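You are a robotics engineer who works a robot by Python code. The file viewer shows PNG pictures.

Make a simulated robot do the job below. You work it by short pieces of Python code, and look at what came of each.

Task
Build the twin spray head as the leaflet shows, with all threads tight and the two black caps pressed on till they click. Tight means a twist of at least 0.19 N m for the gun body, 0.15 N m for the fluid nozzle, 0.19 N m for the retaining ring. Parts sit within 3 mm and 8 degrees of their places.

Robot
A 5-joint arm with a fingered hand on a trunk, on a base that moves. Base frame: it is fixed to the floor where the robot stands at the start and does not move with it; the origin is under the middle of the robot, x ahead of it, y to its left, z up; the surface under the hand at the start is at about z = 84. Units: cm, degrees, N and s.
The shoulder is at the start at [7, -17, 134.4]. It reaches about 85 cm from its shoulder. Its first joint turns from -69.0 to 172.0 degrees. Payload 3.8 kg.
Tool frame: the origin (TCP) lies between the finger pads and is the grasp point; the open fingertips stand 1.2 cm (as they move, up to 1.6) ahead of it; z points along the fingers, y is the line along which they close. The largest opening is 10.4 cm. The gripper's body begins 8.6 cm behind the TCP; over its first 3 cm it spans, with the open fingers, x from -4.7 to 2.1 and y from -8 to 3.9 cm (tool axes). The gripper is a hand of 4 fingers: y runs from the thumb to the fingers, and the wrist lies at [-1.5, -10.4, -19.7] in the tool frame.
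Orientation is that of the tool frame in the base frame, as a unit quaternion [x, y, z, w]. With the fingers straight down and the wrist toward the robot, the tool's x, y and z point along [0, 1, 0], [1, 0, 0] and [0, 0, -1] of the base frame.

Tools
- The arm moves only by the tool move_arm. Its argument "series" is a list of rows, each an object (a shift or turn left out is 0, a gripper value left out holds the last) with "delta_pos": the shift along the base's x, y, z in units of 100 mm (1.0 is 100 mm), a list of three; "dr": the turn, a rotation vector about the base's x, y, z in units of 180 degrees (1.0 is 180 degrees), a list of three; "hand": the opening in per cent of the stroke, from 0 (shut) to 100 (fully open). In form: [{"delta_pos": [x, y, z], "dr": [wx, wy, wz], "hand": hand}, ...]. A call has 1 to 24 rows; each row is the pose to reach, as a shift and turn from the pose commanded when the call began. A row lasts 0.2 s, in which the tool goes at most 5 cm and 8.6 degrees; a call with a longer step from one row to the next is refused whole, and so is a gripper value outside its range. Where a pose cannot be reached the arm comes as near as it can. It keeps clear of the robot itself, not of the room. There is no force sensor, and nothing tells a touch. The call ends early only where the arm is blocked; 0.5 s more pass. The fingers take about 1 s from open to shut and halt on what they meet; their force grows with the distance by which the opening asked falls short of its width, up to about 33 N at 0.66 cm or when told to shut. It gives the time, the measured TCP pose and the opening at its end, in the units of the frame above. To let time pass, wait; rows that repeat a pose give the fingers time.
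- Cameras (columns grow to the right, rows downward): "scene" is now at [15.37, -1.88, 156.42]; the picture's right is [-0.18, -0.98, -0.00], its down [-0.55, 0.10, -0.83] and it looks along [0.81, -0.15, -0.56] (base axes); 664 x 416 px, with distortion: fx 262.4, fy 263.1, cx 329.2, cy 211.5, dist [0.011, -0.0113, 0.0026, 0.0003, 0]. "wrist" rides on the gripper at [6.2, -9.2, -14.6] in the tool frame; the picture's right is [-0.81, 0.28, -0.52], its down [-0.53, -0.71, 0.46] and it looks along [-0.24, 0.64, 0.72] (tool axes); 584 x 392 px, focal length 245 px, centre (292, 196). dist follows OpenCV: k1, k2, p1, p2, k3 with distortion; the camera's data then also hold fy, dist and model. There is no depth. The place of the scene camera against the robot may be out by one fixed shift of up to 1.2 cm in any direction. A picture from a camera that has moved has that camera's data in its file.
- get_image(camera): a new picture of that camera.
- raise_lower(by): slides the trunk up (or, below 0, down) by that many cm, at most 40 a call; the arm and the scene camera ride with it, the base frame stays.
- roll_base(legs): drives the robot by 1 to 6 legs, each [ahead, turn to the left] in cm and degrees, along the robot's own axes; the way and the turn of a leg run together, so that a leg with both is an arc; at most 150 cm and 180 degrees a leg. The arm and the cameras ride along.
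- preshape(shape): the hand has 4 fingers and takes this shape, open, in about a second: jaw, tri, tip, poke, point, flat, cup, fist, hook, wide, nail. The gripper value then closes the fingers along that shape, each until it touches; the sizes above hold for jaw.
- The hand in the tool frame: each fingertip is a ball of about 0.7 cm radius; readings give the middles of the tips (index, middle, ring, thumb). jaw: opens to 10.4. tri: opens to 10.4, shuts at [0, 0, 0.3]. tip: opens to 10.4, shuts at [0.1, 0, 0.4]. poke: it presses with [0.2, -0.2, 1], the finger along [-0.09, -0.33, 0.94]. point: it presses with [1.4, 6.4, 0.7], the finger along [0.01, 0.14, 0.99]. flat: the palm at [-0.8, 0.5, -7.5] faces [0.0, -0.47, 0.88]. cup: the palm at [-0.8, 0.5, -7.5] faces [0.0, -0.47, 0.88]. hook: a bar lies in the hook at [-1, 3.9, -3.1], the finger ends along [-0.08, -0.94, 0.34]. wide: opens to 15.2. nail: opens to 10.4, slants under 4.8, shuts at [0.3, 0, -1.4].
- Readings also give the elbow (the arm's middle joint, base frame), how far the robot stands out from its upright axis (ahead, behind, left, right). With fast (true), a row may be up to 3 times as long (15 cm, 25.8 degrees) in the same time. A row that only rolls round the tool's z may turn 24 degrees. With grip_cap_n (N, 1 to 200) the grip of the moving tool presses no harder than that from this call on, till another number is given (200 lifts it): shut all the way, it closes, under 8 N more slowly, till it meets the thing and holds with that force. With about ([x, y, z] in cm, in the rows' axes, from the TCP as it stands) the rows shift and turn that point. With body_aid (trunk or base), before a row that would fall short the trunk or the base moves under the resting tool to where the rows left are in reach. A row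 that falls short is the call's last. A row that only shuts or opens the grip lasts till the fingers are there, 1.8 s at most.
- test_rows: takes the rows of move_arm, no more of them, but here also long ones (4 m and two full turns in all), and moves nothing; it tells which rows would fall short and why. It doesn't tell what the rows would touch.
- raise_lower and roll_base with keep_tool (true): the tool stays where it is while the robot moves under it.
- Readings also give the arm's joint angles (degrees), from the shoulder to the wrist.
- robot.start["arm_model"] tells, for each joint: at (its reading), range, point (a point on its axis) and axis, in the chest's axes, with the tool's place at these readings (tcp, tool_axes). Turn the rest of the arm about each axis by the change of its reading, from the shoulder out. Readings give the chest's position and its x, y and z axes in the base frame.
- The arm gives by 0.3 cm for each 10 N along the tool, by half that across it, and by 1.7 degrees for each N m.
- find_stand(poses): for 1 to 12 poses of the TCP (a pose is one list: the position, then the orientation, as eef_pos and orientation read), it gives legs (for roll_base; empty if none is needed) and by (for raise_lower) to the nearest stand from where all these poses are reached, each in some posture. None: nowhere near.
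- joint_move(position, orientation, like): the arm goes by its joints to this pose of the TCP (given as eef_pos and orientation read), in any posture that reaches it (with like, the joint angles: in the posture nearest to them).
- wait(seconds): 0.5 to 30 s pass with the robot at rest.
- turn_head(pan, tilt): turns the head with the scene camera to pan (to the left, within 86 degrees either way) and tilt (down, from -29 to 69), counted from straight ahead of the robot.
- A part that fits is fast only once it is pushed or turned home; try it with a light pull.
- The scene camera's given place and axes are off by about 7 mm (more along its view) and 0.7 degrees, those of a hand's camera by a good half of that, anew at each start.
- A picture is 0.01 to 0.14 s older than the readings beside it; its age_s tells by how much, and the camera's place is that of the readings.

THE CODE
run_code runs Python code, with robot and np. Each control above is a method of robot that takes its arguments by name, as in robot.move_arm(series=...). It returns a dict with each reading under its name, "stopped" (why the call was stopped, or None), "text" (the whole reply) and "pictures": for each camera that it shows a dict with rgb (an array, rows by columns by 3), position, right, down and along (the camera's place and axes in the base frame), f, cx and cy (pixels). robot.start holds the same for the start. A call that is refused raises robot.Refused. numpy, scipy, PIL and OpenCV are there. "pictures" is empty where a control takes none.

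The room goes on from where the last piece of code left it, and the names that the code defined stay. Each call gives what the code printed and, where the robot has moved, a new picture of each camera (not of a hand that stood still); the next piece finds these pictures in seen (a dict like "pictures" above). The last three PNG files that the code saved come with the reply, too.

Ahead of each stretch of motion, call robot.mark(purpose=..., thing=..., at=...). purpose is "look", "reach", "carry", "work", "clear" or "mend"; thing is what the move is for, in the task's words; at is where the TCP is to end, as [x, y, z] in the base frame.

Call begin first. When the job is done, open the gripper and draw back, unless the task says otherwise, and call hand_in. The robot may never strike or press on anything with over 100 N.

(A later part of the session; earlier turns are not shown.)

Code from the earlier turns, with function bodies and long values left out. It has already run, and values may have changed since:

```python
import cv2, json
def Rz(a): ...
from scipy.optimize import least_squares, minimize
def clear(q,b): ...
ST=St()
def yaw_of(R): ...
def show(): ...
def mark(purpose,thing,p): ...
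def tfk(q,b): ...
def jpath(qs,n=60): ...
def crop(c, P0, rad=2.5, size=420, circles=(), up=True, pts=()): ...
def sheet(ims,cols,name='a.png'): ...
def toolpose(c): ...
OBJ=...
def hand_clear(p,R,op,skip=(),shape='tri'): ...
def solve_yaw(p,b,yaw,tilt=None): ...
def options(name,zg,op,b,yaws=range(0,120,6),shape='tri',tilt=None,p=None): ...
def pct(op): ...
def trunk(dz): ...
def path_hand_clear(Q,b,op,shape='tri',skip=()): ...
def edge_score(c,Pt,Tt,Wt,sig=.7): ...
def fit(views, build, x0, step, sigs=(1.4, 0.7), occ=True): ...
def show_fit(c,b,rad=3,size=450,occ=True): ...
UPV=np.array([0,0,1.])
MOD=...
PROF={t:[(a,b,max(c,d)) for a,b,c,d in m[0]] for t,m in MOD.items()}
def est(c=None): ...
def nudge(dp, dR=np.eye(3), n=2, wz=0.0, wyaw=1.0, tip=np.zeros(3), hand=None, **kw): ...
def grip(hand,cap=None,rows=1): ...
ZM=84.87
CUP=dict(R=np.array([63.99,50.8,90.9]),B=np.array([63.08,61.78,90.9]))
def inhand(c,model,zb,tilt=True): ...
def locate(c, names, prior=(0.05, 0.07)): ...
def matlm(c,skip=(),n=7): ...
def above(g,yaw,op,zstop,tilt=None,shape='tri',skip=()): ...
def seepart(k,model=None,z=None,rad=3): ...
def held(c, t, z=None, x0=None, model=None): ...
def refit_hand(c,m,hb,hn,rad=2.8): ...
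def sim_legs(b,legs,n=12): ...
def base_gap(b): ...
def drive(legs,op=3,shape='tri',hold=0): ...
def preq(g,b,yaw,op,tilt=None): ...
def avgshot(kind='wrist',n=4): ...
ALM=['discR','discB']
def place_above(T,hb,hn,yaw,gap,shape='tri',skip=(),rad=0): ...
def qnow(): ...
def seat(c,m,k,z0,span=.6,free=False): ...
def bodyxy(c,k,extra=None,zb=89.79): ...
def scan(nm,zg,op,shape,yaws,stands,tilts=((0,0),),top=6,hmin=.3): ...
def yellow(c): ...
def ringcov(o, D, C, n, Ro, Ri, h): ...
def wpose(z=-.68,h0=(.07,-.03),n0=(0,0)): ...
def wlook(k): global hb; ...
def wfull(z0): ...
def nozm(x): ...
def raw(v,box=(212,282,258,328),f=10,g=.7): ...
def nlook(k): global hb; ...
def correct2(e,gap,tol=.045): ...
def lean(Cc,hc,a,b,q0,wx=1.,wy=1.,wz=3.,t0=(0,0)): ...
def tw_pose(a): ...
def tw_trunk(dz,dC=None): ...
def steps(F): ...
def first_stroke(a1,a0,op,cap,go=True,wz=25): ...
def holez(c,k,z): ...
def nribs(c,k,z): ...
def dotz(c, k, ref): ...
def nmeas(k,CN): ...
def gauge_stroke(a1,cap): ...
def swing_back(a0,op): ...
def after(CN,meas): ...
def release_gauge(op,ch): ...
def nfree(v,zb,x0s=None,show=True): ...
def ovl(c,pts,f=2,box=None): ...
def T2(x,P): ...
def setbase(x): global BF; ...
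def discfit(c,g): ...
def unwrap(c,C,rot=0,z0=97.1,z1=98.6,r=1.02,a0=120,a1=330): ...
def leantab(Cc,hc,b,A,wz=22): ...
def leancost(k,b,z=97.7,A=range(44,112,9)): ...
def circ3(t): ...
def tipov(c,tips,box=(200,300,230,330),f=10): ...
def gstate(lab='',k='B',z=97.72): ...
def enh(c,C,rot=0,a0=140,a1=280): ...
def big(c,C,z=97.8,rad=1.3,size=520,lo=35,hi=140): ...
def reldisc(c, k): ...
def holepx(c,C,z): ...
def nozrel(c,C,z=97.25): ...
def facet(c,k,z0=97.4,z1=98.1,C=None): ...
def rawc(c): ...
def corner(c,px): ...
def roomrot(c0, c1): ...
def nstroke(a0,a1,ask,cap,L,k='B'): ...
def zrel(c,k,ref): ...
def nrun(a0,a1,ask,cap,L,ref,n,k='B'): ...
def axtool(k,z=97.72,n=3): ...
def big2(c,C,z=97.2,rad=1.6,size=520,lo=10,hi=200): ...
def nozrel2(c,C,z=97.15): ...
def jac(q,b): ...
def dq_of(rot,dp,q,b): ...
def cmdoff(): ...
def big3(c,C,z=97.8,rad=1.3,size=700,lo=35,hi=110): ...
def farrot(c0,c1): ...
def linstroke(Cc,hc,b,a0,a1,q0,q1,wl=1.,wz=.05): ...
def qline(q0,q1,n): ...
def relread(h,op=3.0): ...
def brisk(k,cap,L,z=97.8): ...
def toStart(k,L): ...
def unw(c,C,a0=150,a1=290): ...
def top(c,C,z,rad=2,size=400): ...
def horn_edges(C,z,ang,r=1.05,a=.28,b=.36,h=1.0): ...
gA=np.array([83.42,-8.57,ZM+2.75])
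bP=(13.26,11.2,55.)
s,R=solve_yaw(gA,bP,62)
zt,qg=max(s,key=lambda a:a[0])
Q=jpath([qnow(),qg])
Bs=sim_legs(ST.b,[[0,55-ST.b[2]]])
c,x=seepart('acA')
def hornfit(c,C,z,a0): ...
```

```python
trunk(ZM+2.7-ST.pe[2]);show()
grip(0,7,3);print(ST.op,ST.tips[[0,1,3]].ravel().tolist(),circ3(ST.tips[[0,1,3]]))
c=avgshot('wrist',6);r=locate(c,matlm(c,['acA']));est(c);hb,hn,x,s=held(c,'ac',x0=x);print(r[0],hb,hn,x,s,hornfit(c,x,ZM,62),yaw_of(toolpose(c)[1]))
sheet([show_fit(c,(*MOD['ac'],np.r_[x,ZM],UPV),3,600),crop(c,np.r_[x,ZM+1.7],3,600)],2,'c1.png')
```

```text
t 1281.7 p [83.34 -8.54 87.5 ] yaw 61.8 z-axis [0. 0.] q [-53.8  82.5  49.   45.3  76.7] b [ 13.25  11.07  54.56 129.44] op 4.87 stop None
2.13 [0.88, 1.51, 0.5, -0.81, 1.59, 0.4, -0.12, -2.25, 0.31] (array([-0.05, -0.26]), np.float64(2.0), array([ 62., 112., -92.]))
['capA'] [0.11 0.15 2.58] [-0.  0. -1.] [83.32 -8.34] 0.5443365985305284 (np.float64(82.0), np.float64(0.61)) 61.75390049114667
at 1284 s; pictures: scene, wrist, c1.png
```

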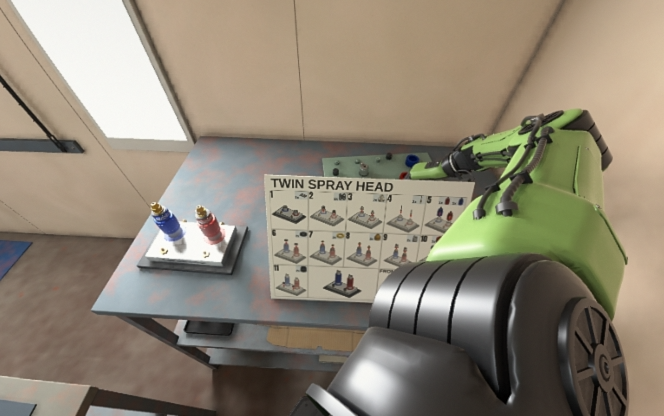

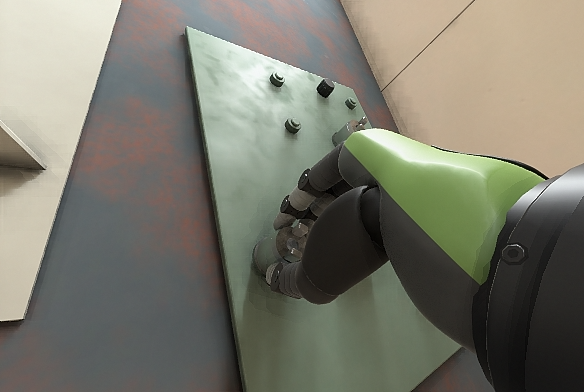

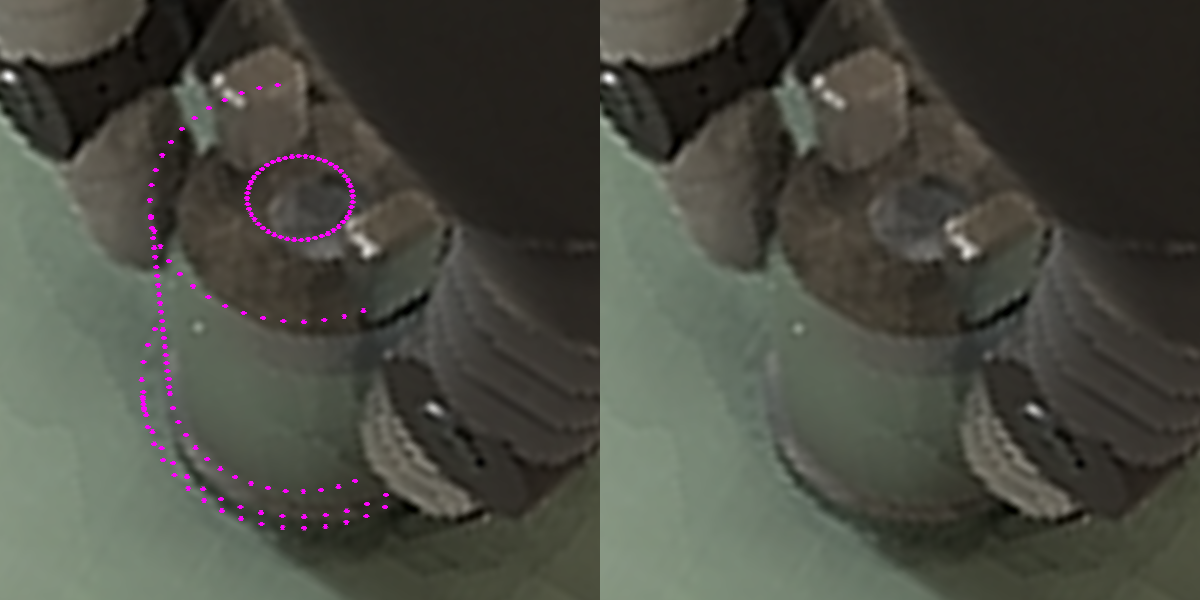

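```python
p_,R_=toolpose(c);res=[held(c,'ac',x0=(p_+R_@np.array([a,b,0]))[:2]) for a in (-.1,.05) for b in (-.3,-.15)];hb,hn,x,s=max(res,key=lambda r:r[3]);print(hb,x,s,hornfit(c,x,ZM,62))
im1=show_fit(c,(*MOD['ac'],np.r_[x,ZM],UPV),3,600);OBJ.pop('acA')
T=np.r_[CUP['R'][:2],96.77];mark('carry','air cap',T+[0,0,hb[2]])
trunk(148.2-ST.b[3]);c=avgshot('wrist',4);est(c);print(ST.op,circ3(ST.tips[[0,1,3]]))
xh,ims=refit_hand(c,MOD['ac'],hb,hn);sheet([cv2.resize(im1,(500,500))]+ims,3,'c1.png')
```

```text
[ 0.03 -0.13  2.58] [83.26 -8.63] 0.6838776381378796 (np.float64(63.0), np.float64(0.88))
2.05 (array([-0.13, -0.29]), np.float64(2.05), array([ 61., 114., -86.]))
in hand: was [ 0.03 -0.14 -0.    0.  ] free [-0.05 -0.15  0.02  0.02] 0.92 no tilt [ 0.03 -0.11] 0.91
at 1286 s; pictures: scene, wrist, c1.png
```

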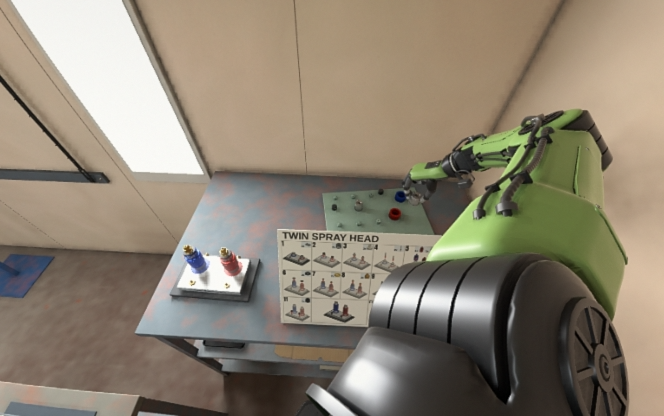

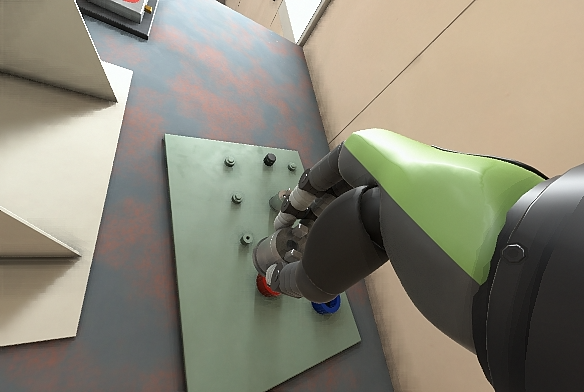

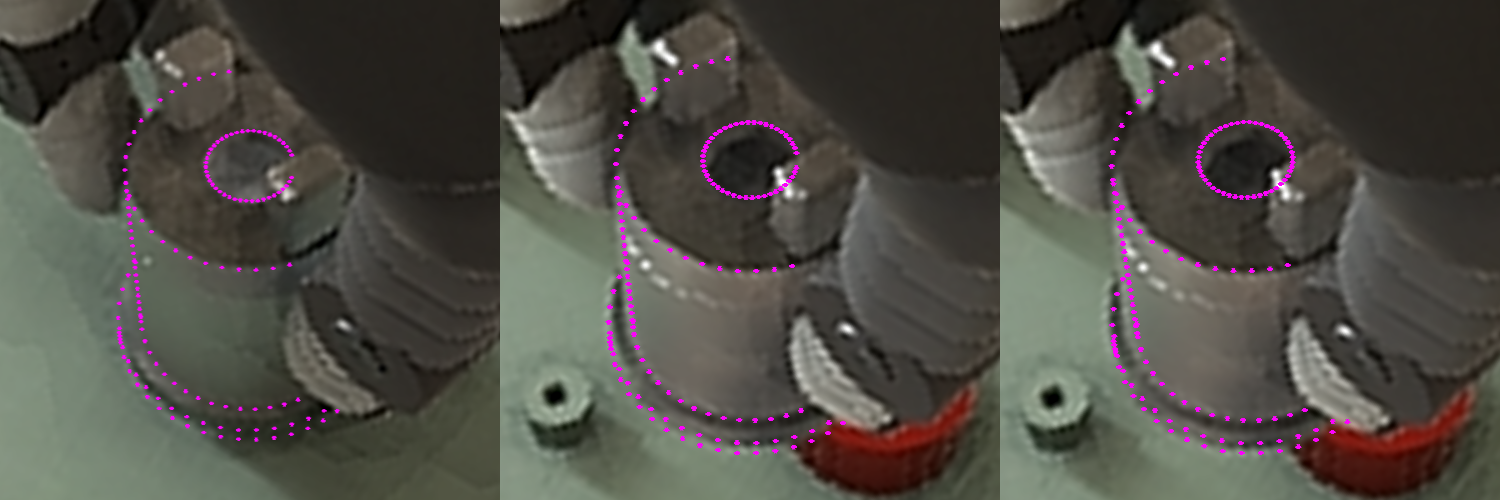

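```python
hb=np.array([0.0,-.13,2.58]);hn=np.array([0,0,-1.])
drive([[0,89.5-ST.b[2]]],3,hold=2.6)
place_above(T,hb,hn,87,3.2,rad=1.7)
def aclook(k,n=4):
    global hb,hn
    c=avgshot('wrist',n);r=locate(c,ALM);est(c);p,R=toolpose(c);b=bodyxy(c,k)
    f=inhand(c,MOD['ac'],hb[2]);x0=[*hb[:2],-hn[0]/hn[2],-hn[1]/hn[2]];x,s=fit([c],f,x0,[.04,.04,.02,.02]);x2,s2=fit([c],lambda y:f([*y,*x0[2:]]),x0[:2],.04)
    e=p+R@np.r_[x2,hb[2]]-T;Cb=p+R@np.r_[x2,hb[2]];Ct=Cb+R@hn*3.35
    print(r[0],r[1][:3].round(2),'body',b[0],'| free',x.round(2),'%.2f'%s,'fixed tilt',x2.round(2),'%.2f'%s2,'| err',e.round(2),'tilt',np.degrees(R@hn)[:2].round(1),'horns',hornfit(c,Ct,Ct[2]-3.35,88),'yaw %.1f'%yaw_of(R))
    return c,e,[show_fit(c,f([*x2,*x0[2:]]),3.4,600),crop(c,T+[0,0,1.5],3.4,600,[(T+[0,0,.4],1.15),(T,1.68)])]
c,e,ims=aclook('R');sheet(ims,2,'c1.png')
```

```text
drive: arm 10.5 base 0.7 hand 14.9 [ 13.33  10.93  89.5  148.16]
   landed [ 13.31  10.92  89.18 148.17] None
trunk 142.9 [-53.1   93.5   92.42  -3.72  95.24] arm clear 4.4
t 1291.9 p [ 65.16  48.33 102.42] yaw 87.0 z-axis [-0.34 -0.06] q [-53.1  93.5  92.4  -3.4  95.3] b [ 13.22  11.04  89.15 146.  ] op 2.02 stop None
['discR', 'discB'] [0.11 0.02 0.  ] body [ 0.03 -0.04] | free [-0.07 -0.12  0.01 -0.01] 1.37 fixed tilt [-0.05 -0.14] 1.34 | err [-0.08 -0.05  3.24] tilt [0.3 0. ] horns (np.float64(92.5), np.float64(1.67)) yaw 87.0
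at 1292 s; pictures: scene, wrist, c1.png
```

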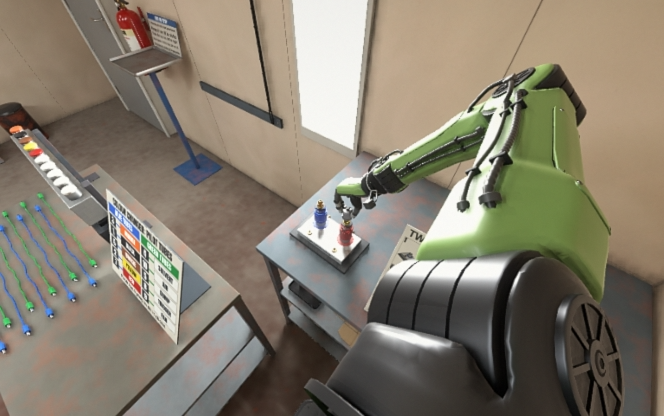

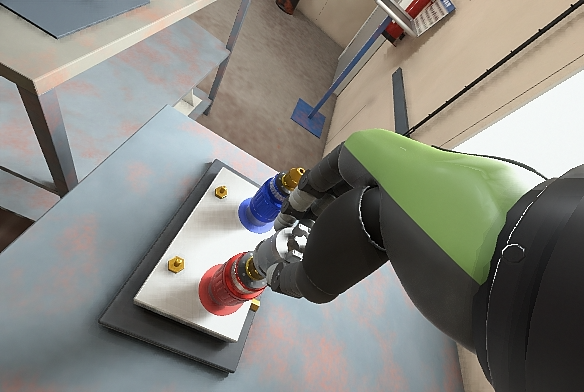

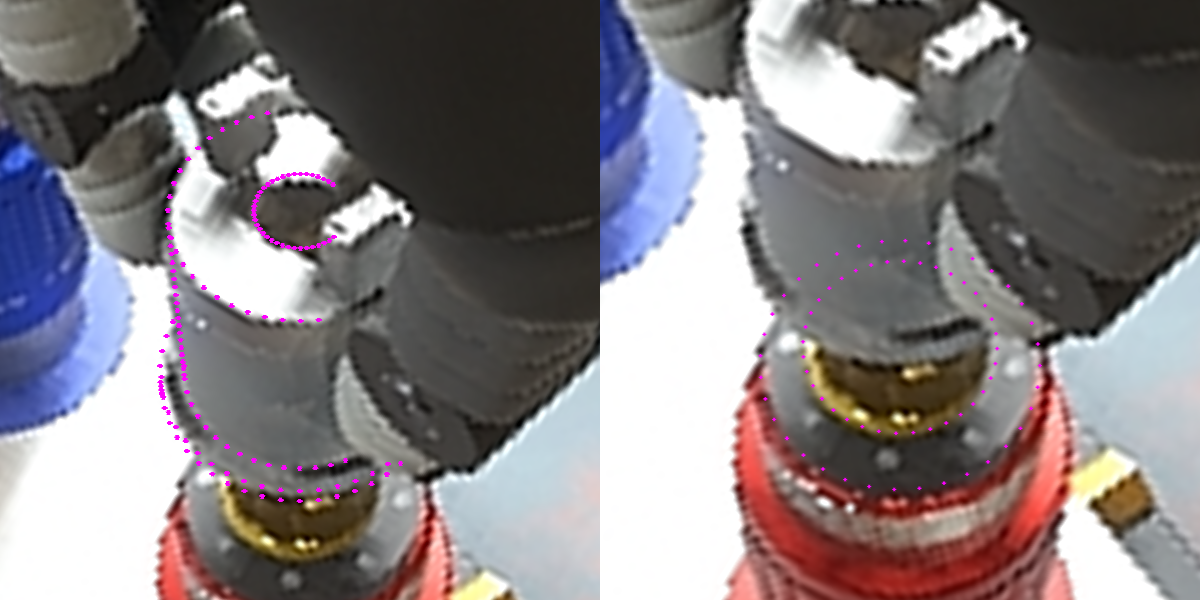

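```python
def horn2(c,Ct,a0):
    f=lambda y:-edge_score(c,*horn_edges(Ct[:2]+y[1:3],Ct[2],y[0],1.025,.245,.35,.89),np.ones(56),.7)+(y[1]**2+y[2]**2)*3
    o=min([minimize(f,[a,0,0],method='Nelder-Mead',options=dict(initial_simplex=np.array([a,0,0])+np.vstack([np.zeros(3),np.diag([2,.04,.04])]))) for a in (a0-6,a0,a0+6)],key=lambda o:o.fun);return o.x.round(2),round(-o.fun,2)
p_,R_=toolpose(c);Ct=p_+R_@np.array([-.05,-.14,hb[2]-3.35]);y,s=horn2(c,Ct,90);print(y,s)
sheet([crop(c,Ct+[0,0,.5],2,600,pts=horn_edges(Ct[:2]+d,Ct[2],a,1.025,.245,.35,.89)[0][::3]) for a,d in ((88.25,0),(y[0],y[1:]))]+[top(c,Ct,Ct[2]+.89,2,600)],3,'c1.png')
```

```text
[92.74  0.01  0.04] 1.76
at 1292 s; pictures: c1.png
```

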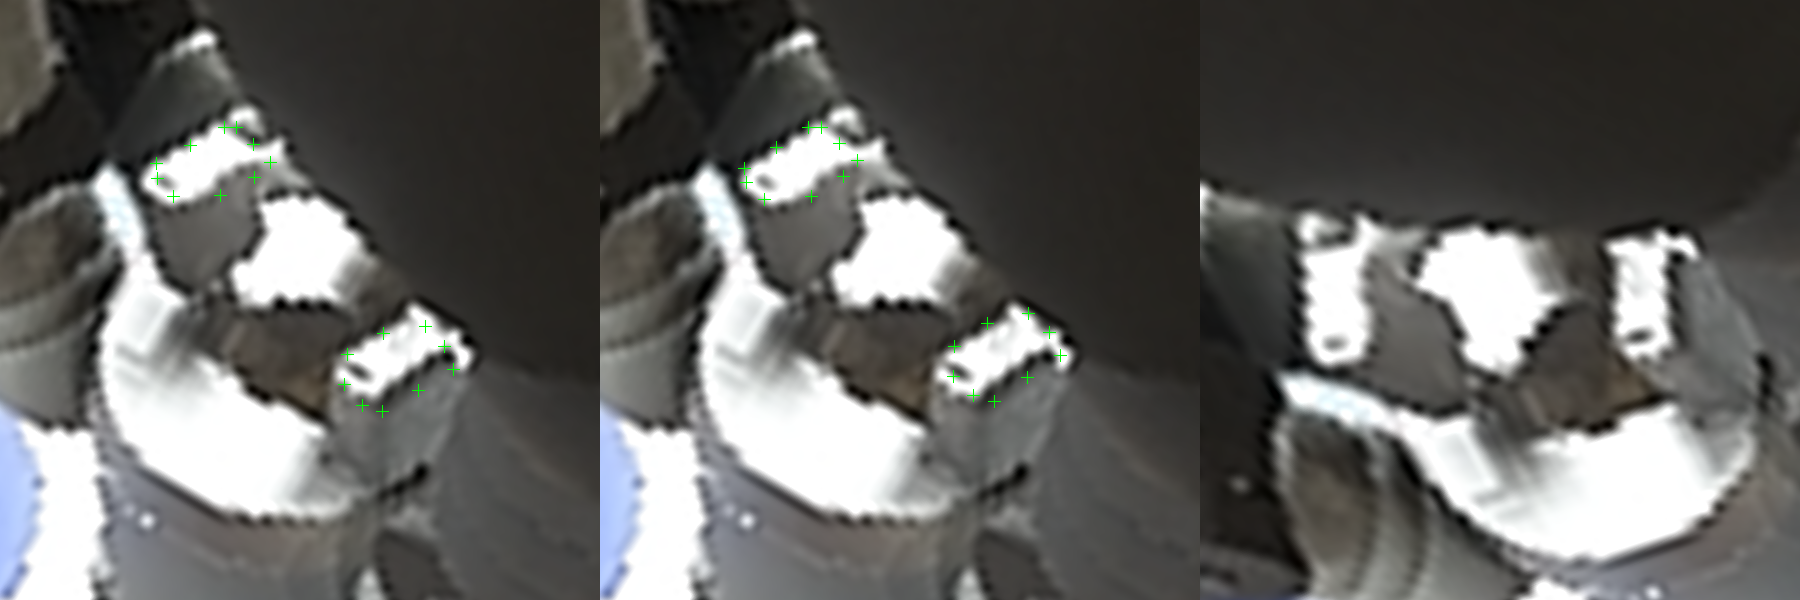

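```python
hb=np.array([-.06,-.13,2.58])
d,_=nudge([.09,.01,0],Rz(-3.),n=1,tip=hb);print(d)
trunk(.95-e[2]-d[2]);c,e,ims=aclook('R');sheet(ims,2,'c1.png')
```

```text
[ 0.09  0.01 -0.07]
['discR', 'discB'] [0.03 0.04 0.07] body [ 0.02 -0.01] | free [ 0.01 -0.12 -0.01 -0.01] 1.46 fixed tilt [-0.02 -0.14] 1.45 | err [0.02 0.1  0.71] tilt [ 0.2 -0. ] horns (np.float64(88.0), np.float64(1.48)) yaw 84.1
at 1293 s; pictures: scene, wrist, c1.png
```

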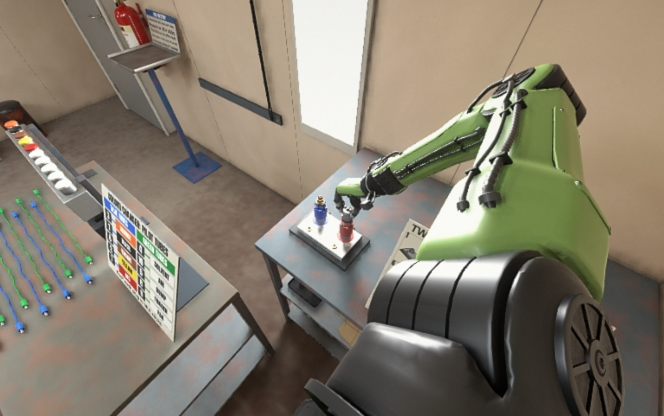

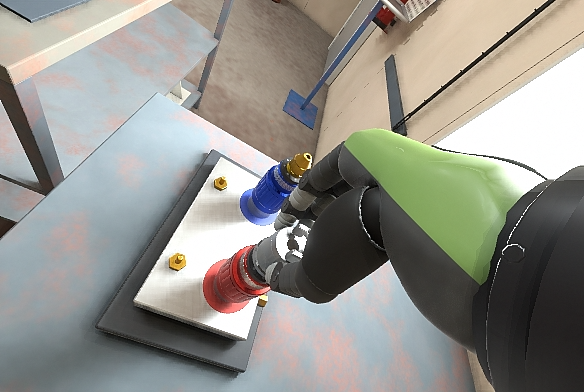

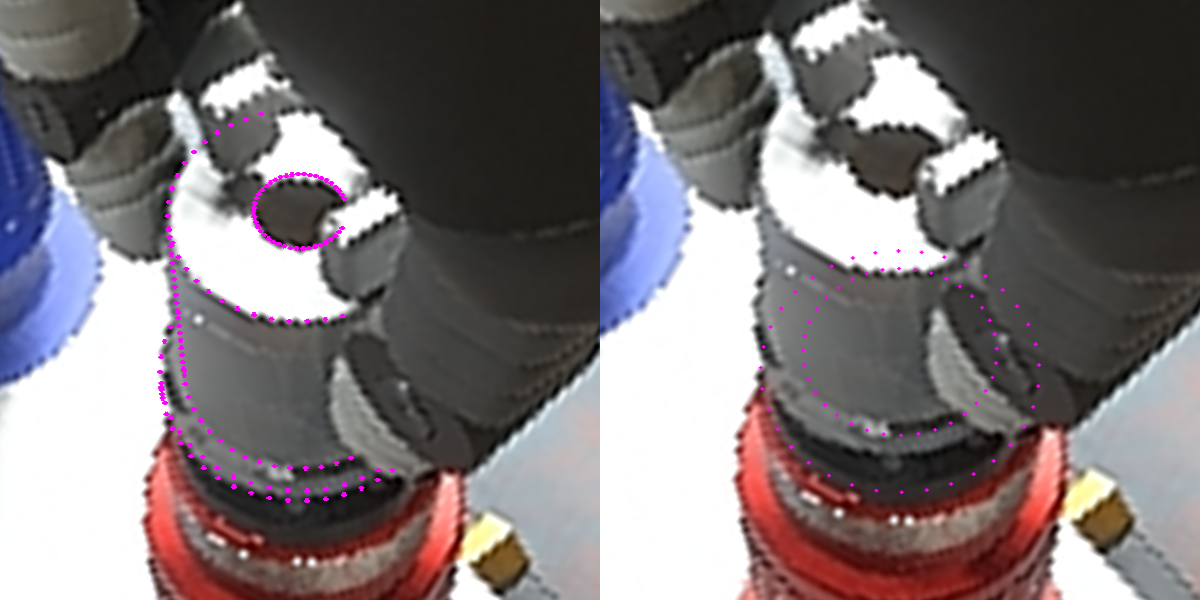

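```python
d,_=nudge([0,-.06,0],n=1,tip=hb,wz=1,wyaw=.1);print(d)
trunk(-.02-e[2]-d[2]+.1);c,e,ims=aclook('R');print(ST.op,circ3(ST.tips[[0,1,3]]));sheet(ims,2,'c1.png')
```

```text
[ 0.   -0.05 -0.01]
['discR', 'discB'] [-0.03 -0.13 -0.03] body [0.04 0.  ] | free [ 0.03 -0.1  -0.02 -0.01] 1.43 fixed tilt [-0.02 -0.12] 1.40 | err [0.   0.01 0.28] tilt [0.2 0.1] horns (np.float64(89.0), np.float64(1.35)) yaw 84.9
2.24 (array([-0.09, -0.21]), np.float64(2.0), array([ 59., 116., -87.]))
at 1295 s; pictures: scene, wrist, c1.png
```

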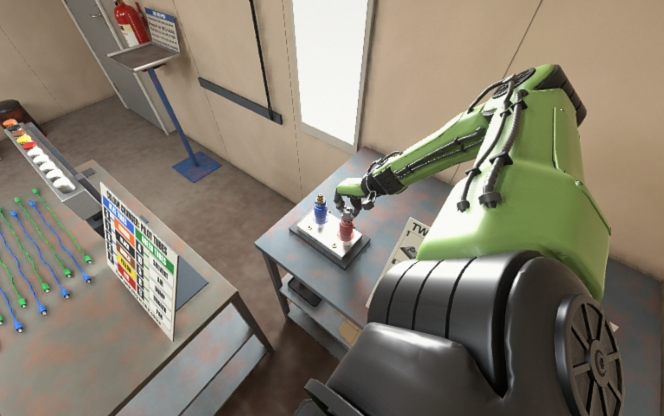

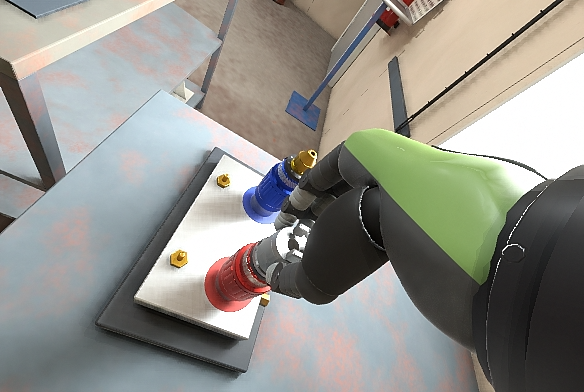

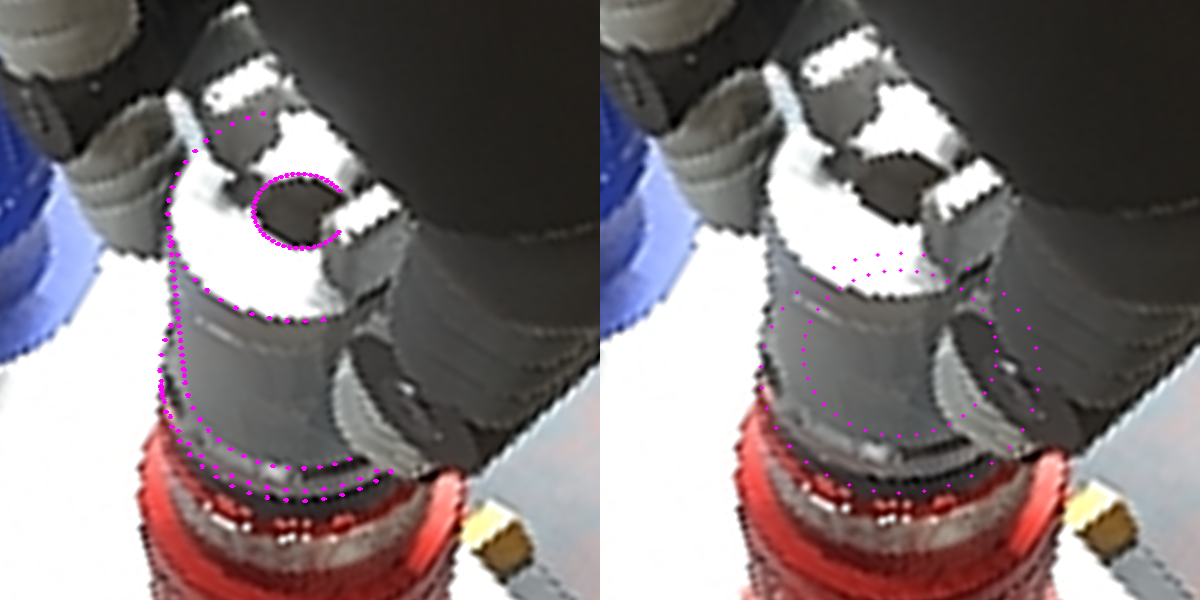

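```python
cprev=c;z0=ST.b[3];trunk(-.33);print(ST.b[3]-z0);c,e,ims=aclook('R');print(ST.op,circ3(ST.tips[[0,1,3]]),seat(c,MOD['ac'],'R',96.8),seat(cprev,MOD['ac'],'R',97.));sheet(ims,2,'c1.png')
```

```text
-0.3100000000000023
['discR', 'discB'] [ 0.   -0.04 -0.  ] body [ 0.01 -0.02] | free [-0.03 -0.08 -0.01 -0.01] 1.47 fixed tilt [-0.04 -0.1 ] 1.47 | err [-0.05  0.04 -0.02] tilt [ 0. -0.] horns (np.float64(89.0), np.float64(1.37)) yaw 84.9
2.2 (array([-0.09, -0.21]), np.float64(2.0), array([ 59., 116., -87.])) (np.float64(96.763), np.float64(1.34)) (np.float64(97.068), np.float64(1.39))
at 1295 s; pictures: scene, wrist, c1.png
```

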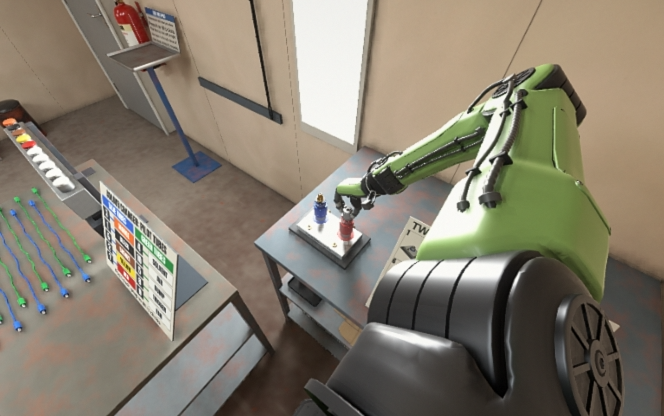

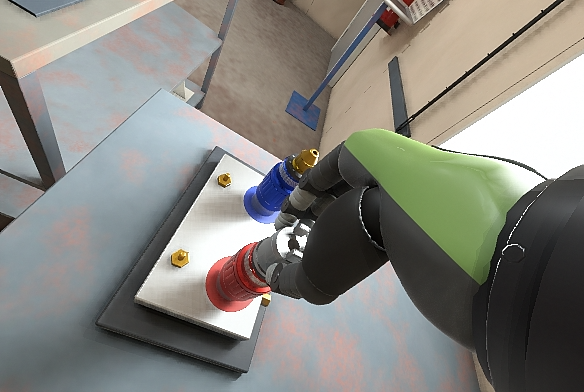

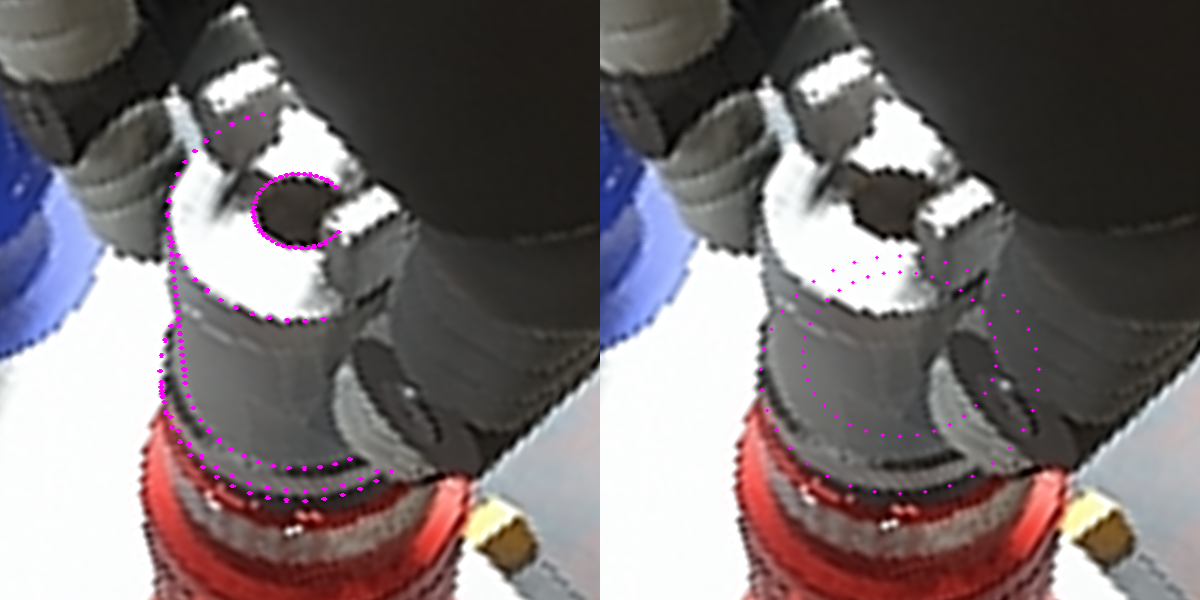

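```python
print(PROF['cupNoz'])
PROF['cupAc']=list(PROF['cupNoz'])+[(9.2,13.55,1.7)];PROF['cupRing']=list(PROF['cupAc'])+[(7,11.2,2.3)]
mark('clear','air cap',ST.p+[0,0,5.3])
grip(pct(4.6));trunk(148.2-ST.b[3]);OBJ['cupR']=('cupAc',*CUP['R'][:2],87.52)
c=avgshot('wrist',6);print(locate(c,ALM)[1].round(2),bodyxy(c,'R'),seat(c,MOD['ac'],'R',96.8))
x,s=fit([c],lambda x:(*MOD['ac'],np.r_[x[:2],96.77],np.array([x[2],x[3],1.])),[*CUP['R'][:2],0,0],[.04,.04,.02,.02]);print(x-[*CUP['R'][:2],0,0],s,horn2(c,np.r_[x[:2]+x[2:]*3.35,100.12],88))
sheet([crop(c,T+[0,0,1.5],3.4,600),top(c,T,101.0,2,600)],2,'c1.png')
```

```text
[(0, 2.3, 1.8), (2.3, 7.0, 2.19), (7.0, 8.73, 1.77), (8.73, 9.3, 1.65), (9.3, 10.8, 0.59), (10.8, 11.4, 0.2), (9.3, 9.7, 1.12), (9.7, 10.9, 1.05), (10.9, 12.0, 0.9)]
[ 0.03 -0.02 -0.   -0.02 -0.03 -0.04] (array([ 0.01, -0.01]), np.float64(1.18)) (np.float64(96.744), np.float64(1.44))
[-0.05 -0.02  0.01  0.01] 1.464430989140517 (array([87.31,  0.03,  0.07]), np.float64(1.22))
at 1298 s; pictures: scene, wrist, c1.png
```

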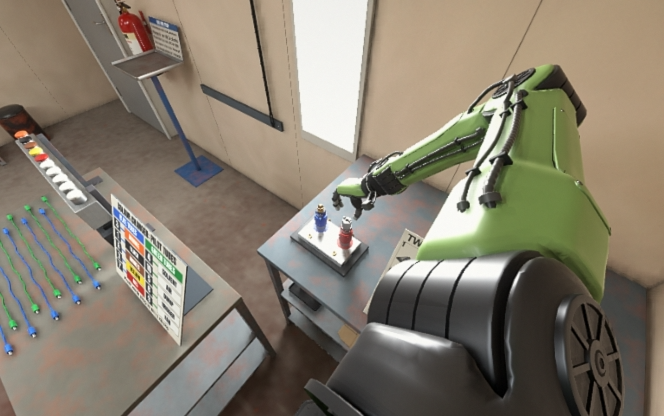

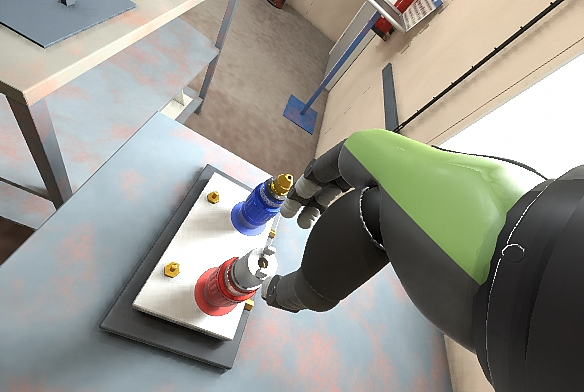

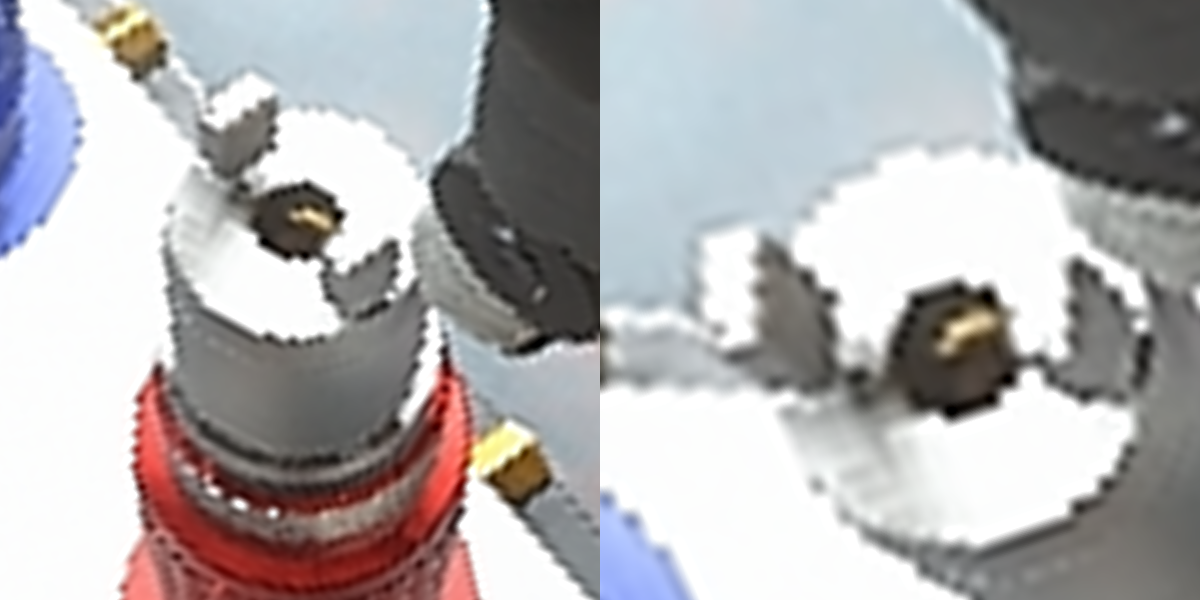

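```python
gB=np.array([95.68,6.75,ZM+2.7]);mark('reach','air cap',gB);bP=(13.28,11.0,62.)
s,R=solve_yaw(gB,bP,34);zt,qg=max(s,key=lambda a:a[0]);Q=jpath([qnow(),qg]);print(qg,path_hand_clear(Q,ST.b,4.6),min(clear(q,ST.b).min() for q in Q))
assert path_hand_clear(Q,ST.b,4.6)[0]>1.5
preq(gB,bP,34,4.6);drive([[0,62-ST.b[2]]],4.6)
R=above(gB,34,4.6,91.8,skip=['acB']);c,x=seepart('acB');print(hornfit(c,x,ZM,53))
```

```text
[-58.66  97.78  49.17  24.27 121.12] (np.float64(2.601657035347407), 'cupR') 9.086831342450152
drive: arm 19.9 base 0.8 hand 23.0 [ 13.24  11.08  62.   148.07]
   landed [ 13.28  11.14  62.21 147.97] None
trunk 122.8 [-58.6   97.34  48.89  24.46 120.84] arm clear 3.8 hand (np.float64(2.044277775443594), 'peg3')
t 1306.5 p [95.79  6.78 91.81] yaw 34.0 z-axis [-0.11  0.03] q [-58.6  97.4  48.8  24.5 121. ] b [ 13.2   11.01  62.23 126.95] op 4.61 stop None
3 [ 0.06  0.01 -0.11  0.   -0.    0.12] tcp [95.7   6.76 91.83] acB [95.68  6.76] map [95.67  6.69] score 0.89
(np.float64(53.5), np.float64(1.0))
at 1306 s; pictures: scene, wrist, c1.png
```

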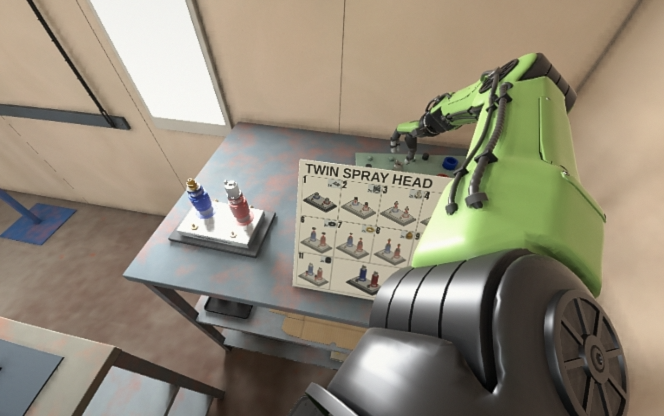

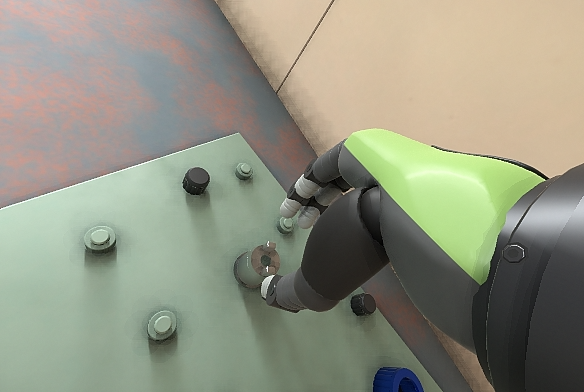

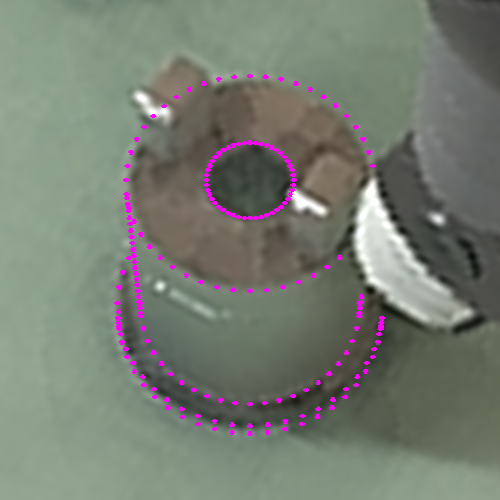

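```python
trunk(ZM+2.75-ST.pe[2]);grip(0,7,3);cc,R_,an=circ3(ST.tips[[0,1,3]]);print(ST.op,cc,R_,an)
c=avgshot('wrist',6);r=locate(c,matlm(c,['acB']));est(c);p_,Rr=toolpose(c)
res=[held(c,'ac',x0=(p_+Rr@np.array([a,b,0]))[:2]) for a in (-.1,.05) for b in (-.3,-.15)];hb,hn,x,s=max(res,key=lambda r:r[3]);hy=horn2(c,np.r_[x,ZM+3.35],54);print(hb,x,s,hy,yaw_of(Rr))
im1=show_fit(c,(*MOD['ac'],np.r_[x,ZM],UPV),3,500)
if 1.85<R_<2.2:
    OBJ.pop('acB');T=np.r_[CUP['B'][:2],96.77];mark('carry','air cap',T+[0,0,hb[2]])
    trunk(148.2-ST.b[3]);c=avgshot('wrist',4);est(c);print(ST.op,circ3(ST.tips[[0,1,3]]))
    xh,ims=refit_hand(c,MOD['ac'],hb,hn);p_,Rr=toolpose(c);print(horn2(c,p_+Rr@(hb+[0,0,-3.35]),54),yaw_of(Rr));sheet([im1]+ims,3,'c1.png')
```

```text
2.2 [ 0.2  -0.12] 1.99 [ 70. 123. -94.]
[-0.05 -0.04  2.67] [95.62  6.64] 0.8344856226482981 (array([50.81,  0.04,  0.09]), np.float64(1.02)) 33.952987027776544
2.1 (array([-0.03, -0.12]), np.float64(1.97), array([ 65., 116., -92.]))
in hand: was [-0.05 -0.04  0.   -0.  ] free [-0.06  0.12 -0.01 -0.04] 0.84 no tilt [-0.1   0.03] 0.87
(array([47.83,  0.05,  0.01]), np.float64(1.01)) 33.919655842486875
at 1313 s; pictures: scene, wrist, c1.png
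```

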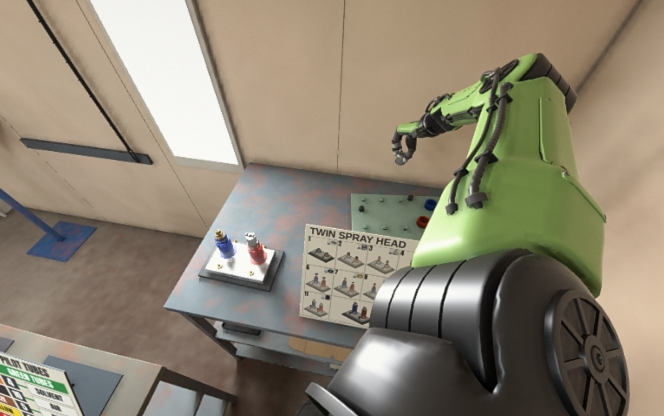

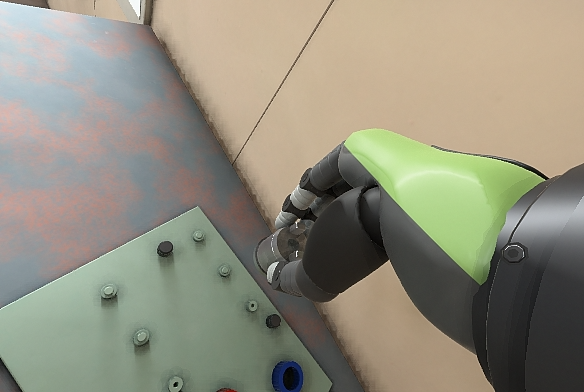

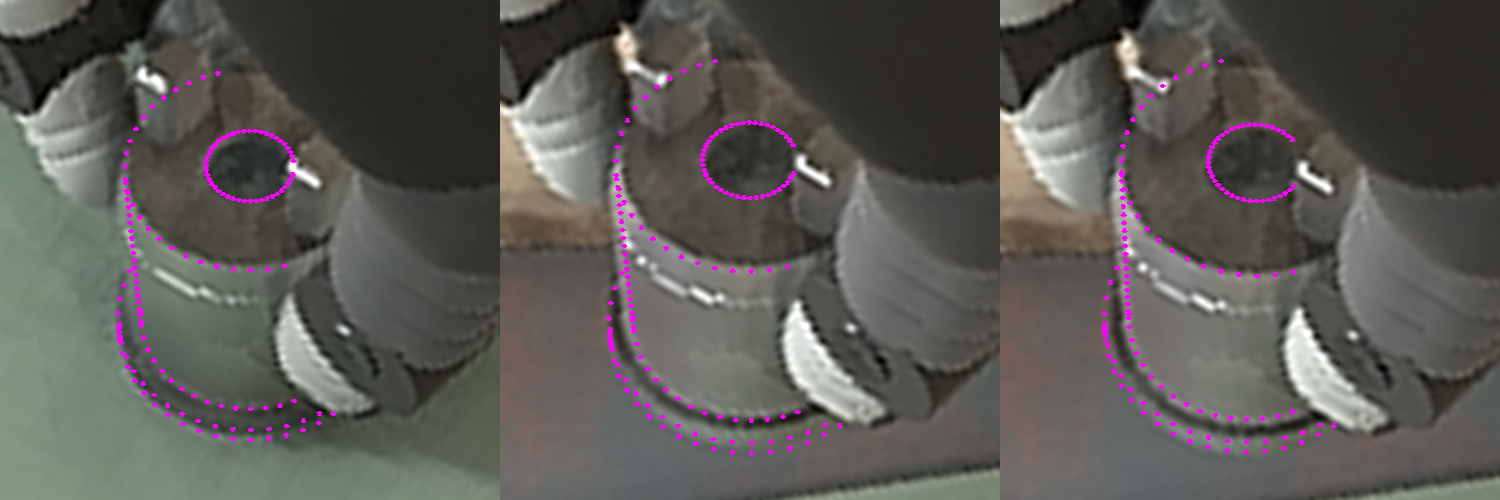

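```python
hb=np.array([-.08,.03,2.67]);hn=np.array([0,0,-1.])
drive([[0,102-ST.b[2]]],3,hold=2.7)
place_above(T,hb,hn,71,3.2,rad=1.7)
c,e,ims=aclook('B');p_,Rr=toolpose(c);print(horn2(c,p_+Rr@(hb+[0,0,-3.35]),88));sheet(ims+[top(c,p_+Rr@hb,(p_+Rr@hb)[2]+4.24,2,600)],3,'c1.png')
```

```text
drive: arm 19.9 base 0.8 hand 14.6 [ 13.26  11.01 102.   148.27]
   landed [ 13.29  10.97 102.   148.28] None
trunk 143.3 [-59.2   96.29  82.93 -11.08 122.25] arm clear 13.9
t 1318.4 p [ 65.61  59.14 102.67] yaw 71.3 z-axis [0. 0.] q [-59.2  96.3  82.9 -11.  121.9] b [ 13.23  11.06 101.97 146.52] op 1.95 stop None
['discB'] [0.05 0.06 0.02] body [-0.01 -0.  ] | free [-0.04 -0.    0.   -0.  ] 1.39 fixed tilt [-0.03 -0.02] 1.39 | err [-0.06  0.07  3.29] tilt [-0.1  0.1] horns (np.float64(86.0), np.float64(1.26)) yaw 71.3
(array([84.58, -0.07,  0.09]), np.float64(1.4))
at 1318 s; pictures: scene, wrist, c1.png
```

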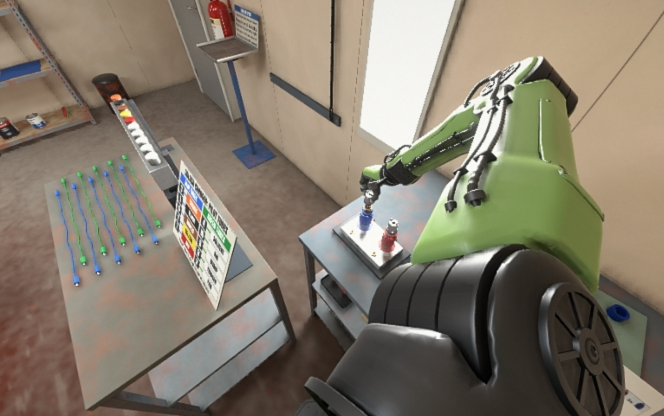

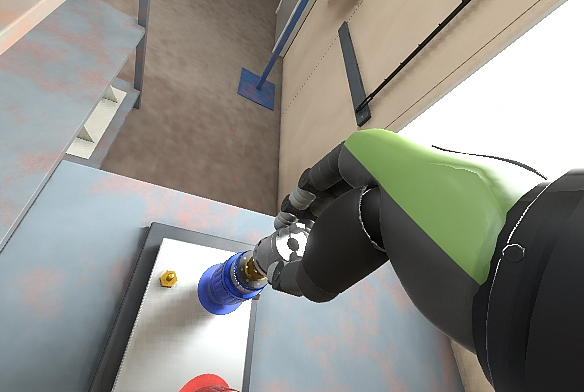

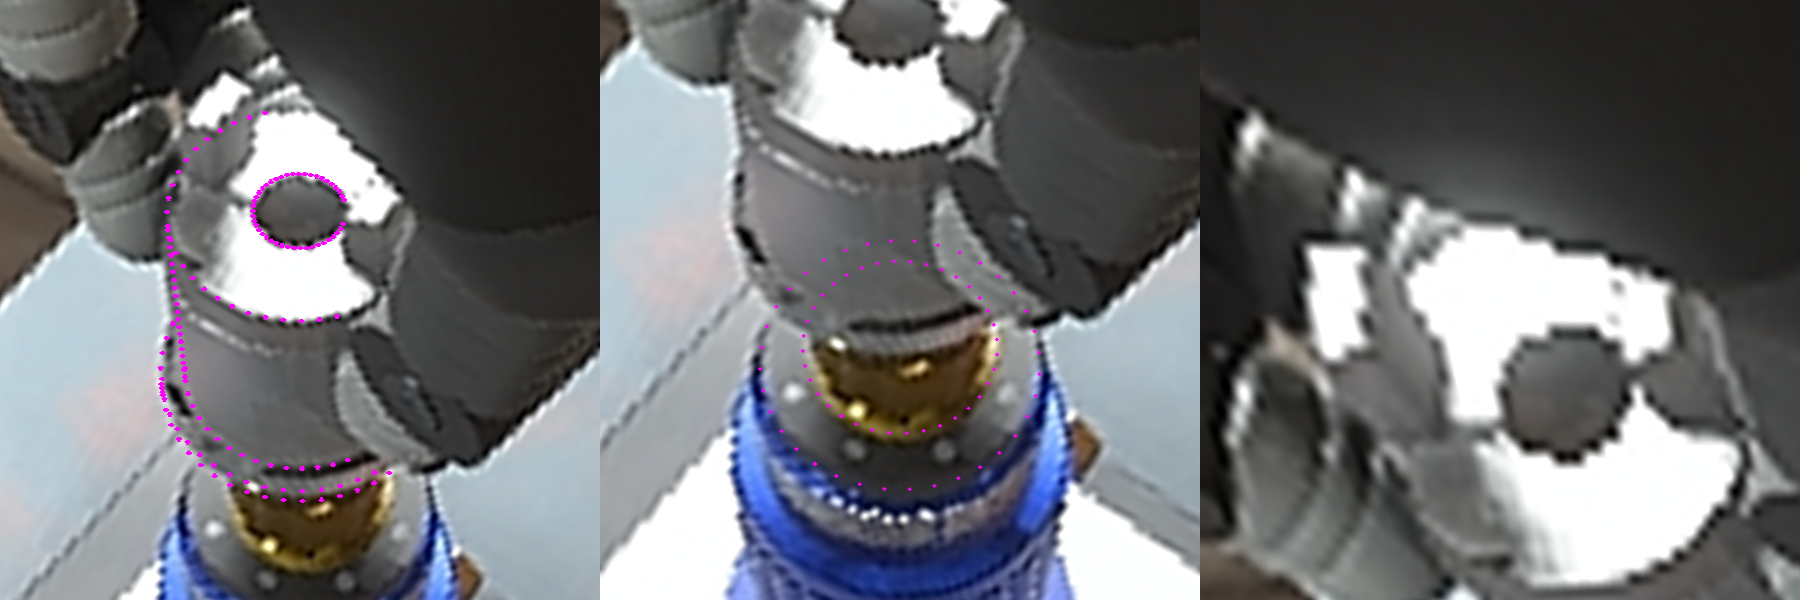

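```python
hb=np.array([-.04,-.01,2.67])
d,_=nudge([.04,-.06,0],Rz(1.5),n=1,tip=hb);print(d)
trunk(.9-e[2]-d[2]);c,e,ims=aclook('B');sheet(ims,2,'c1.png')
```

```text
[ 0.04 -0.06  0.02]
['discB'] [ 0.08 -0.07  0.01] body [-0.04  0.02] | free [ 0.09  0.03 -0.03 -0.01] 1.52 fixed tilt [0.05 0.01] 1.43 | err [0.03 0.01 0.85] tilt [-0.   0.1] horns (np.float64(82.5), np.float64(1.29)) yaw 72.5
at 1320 s; pictures: scene, wrist, c1.png
```

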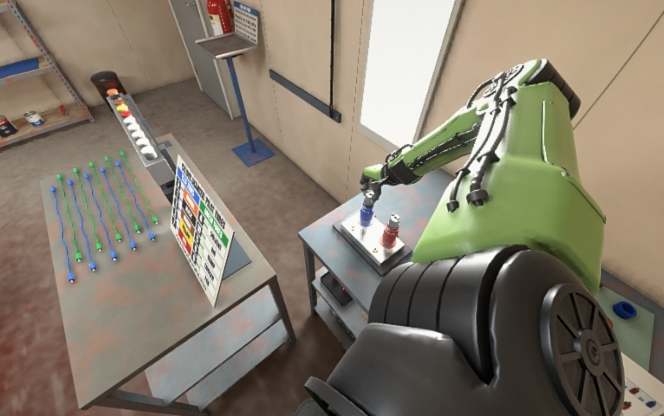

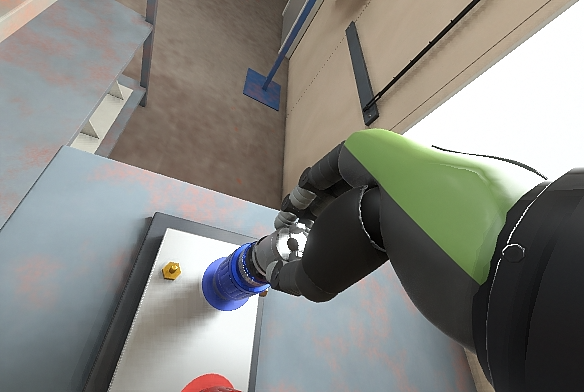

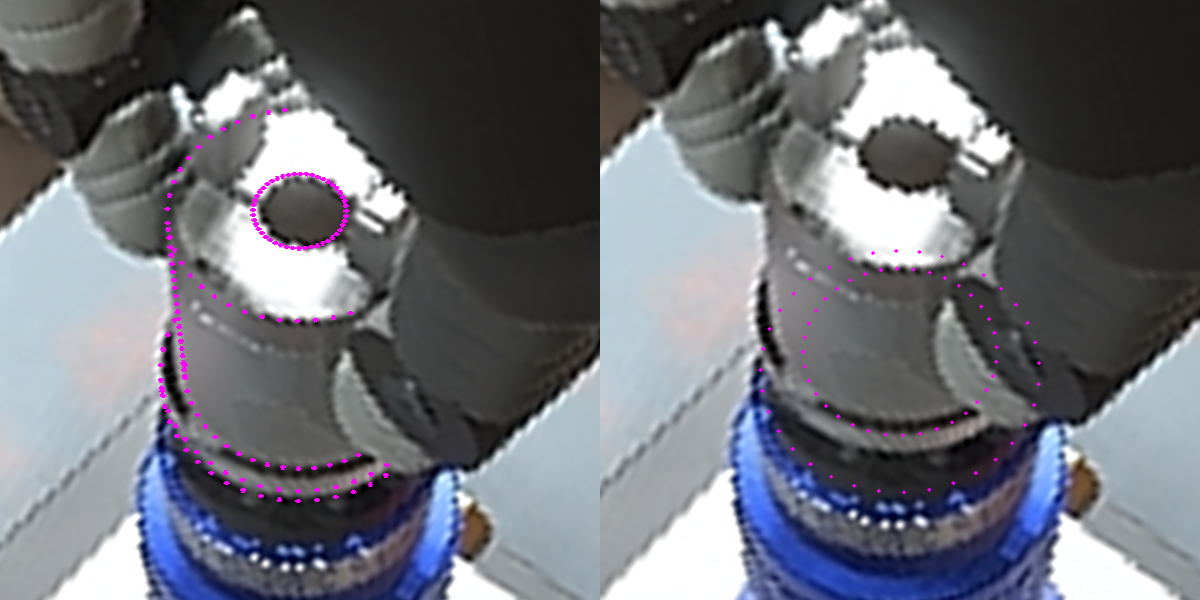

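```python
c=avgshot('wrist',10);locate(c,ALM);p_,Rr=toolpose(c);Ct=p_+Rr@np.array([.09-.03*3.35,.03-.01*3.35,hb[2]-3.35]);y,s=horn2(c,Ct,85);print(y,s)
sheet([crop(c,Ct+[0,0,.5],2,600,pts=horn_edges(Ct[:2]+y[1:],Ct[2],y[0],1.025,.245,.35,.89)[0][::3]),top(c,Ct,Ct[2]+.89,2,600),top(c,Ct,Ct[2],2,600)],3,'c1.png')
```

```text
[83.11 -0.03  0.08] 1.5
at 1320 s; pictures: c1.png
```

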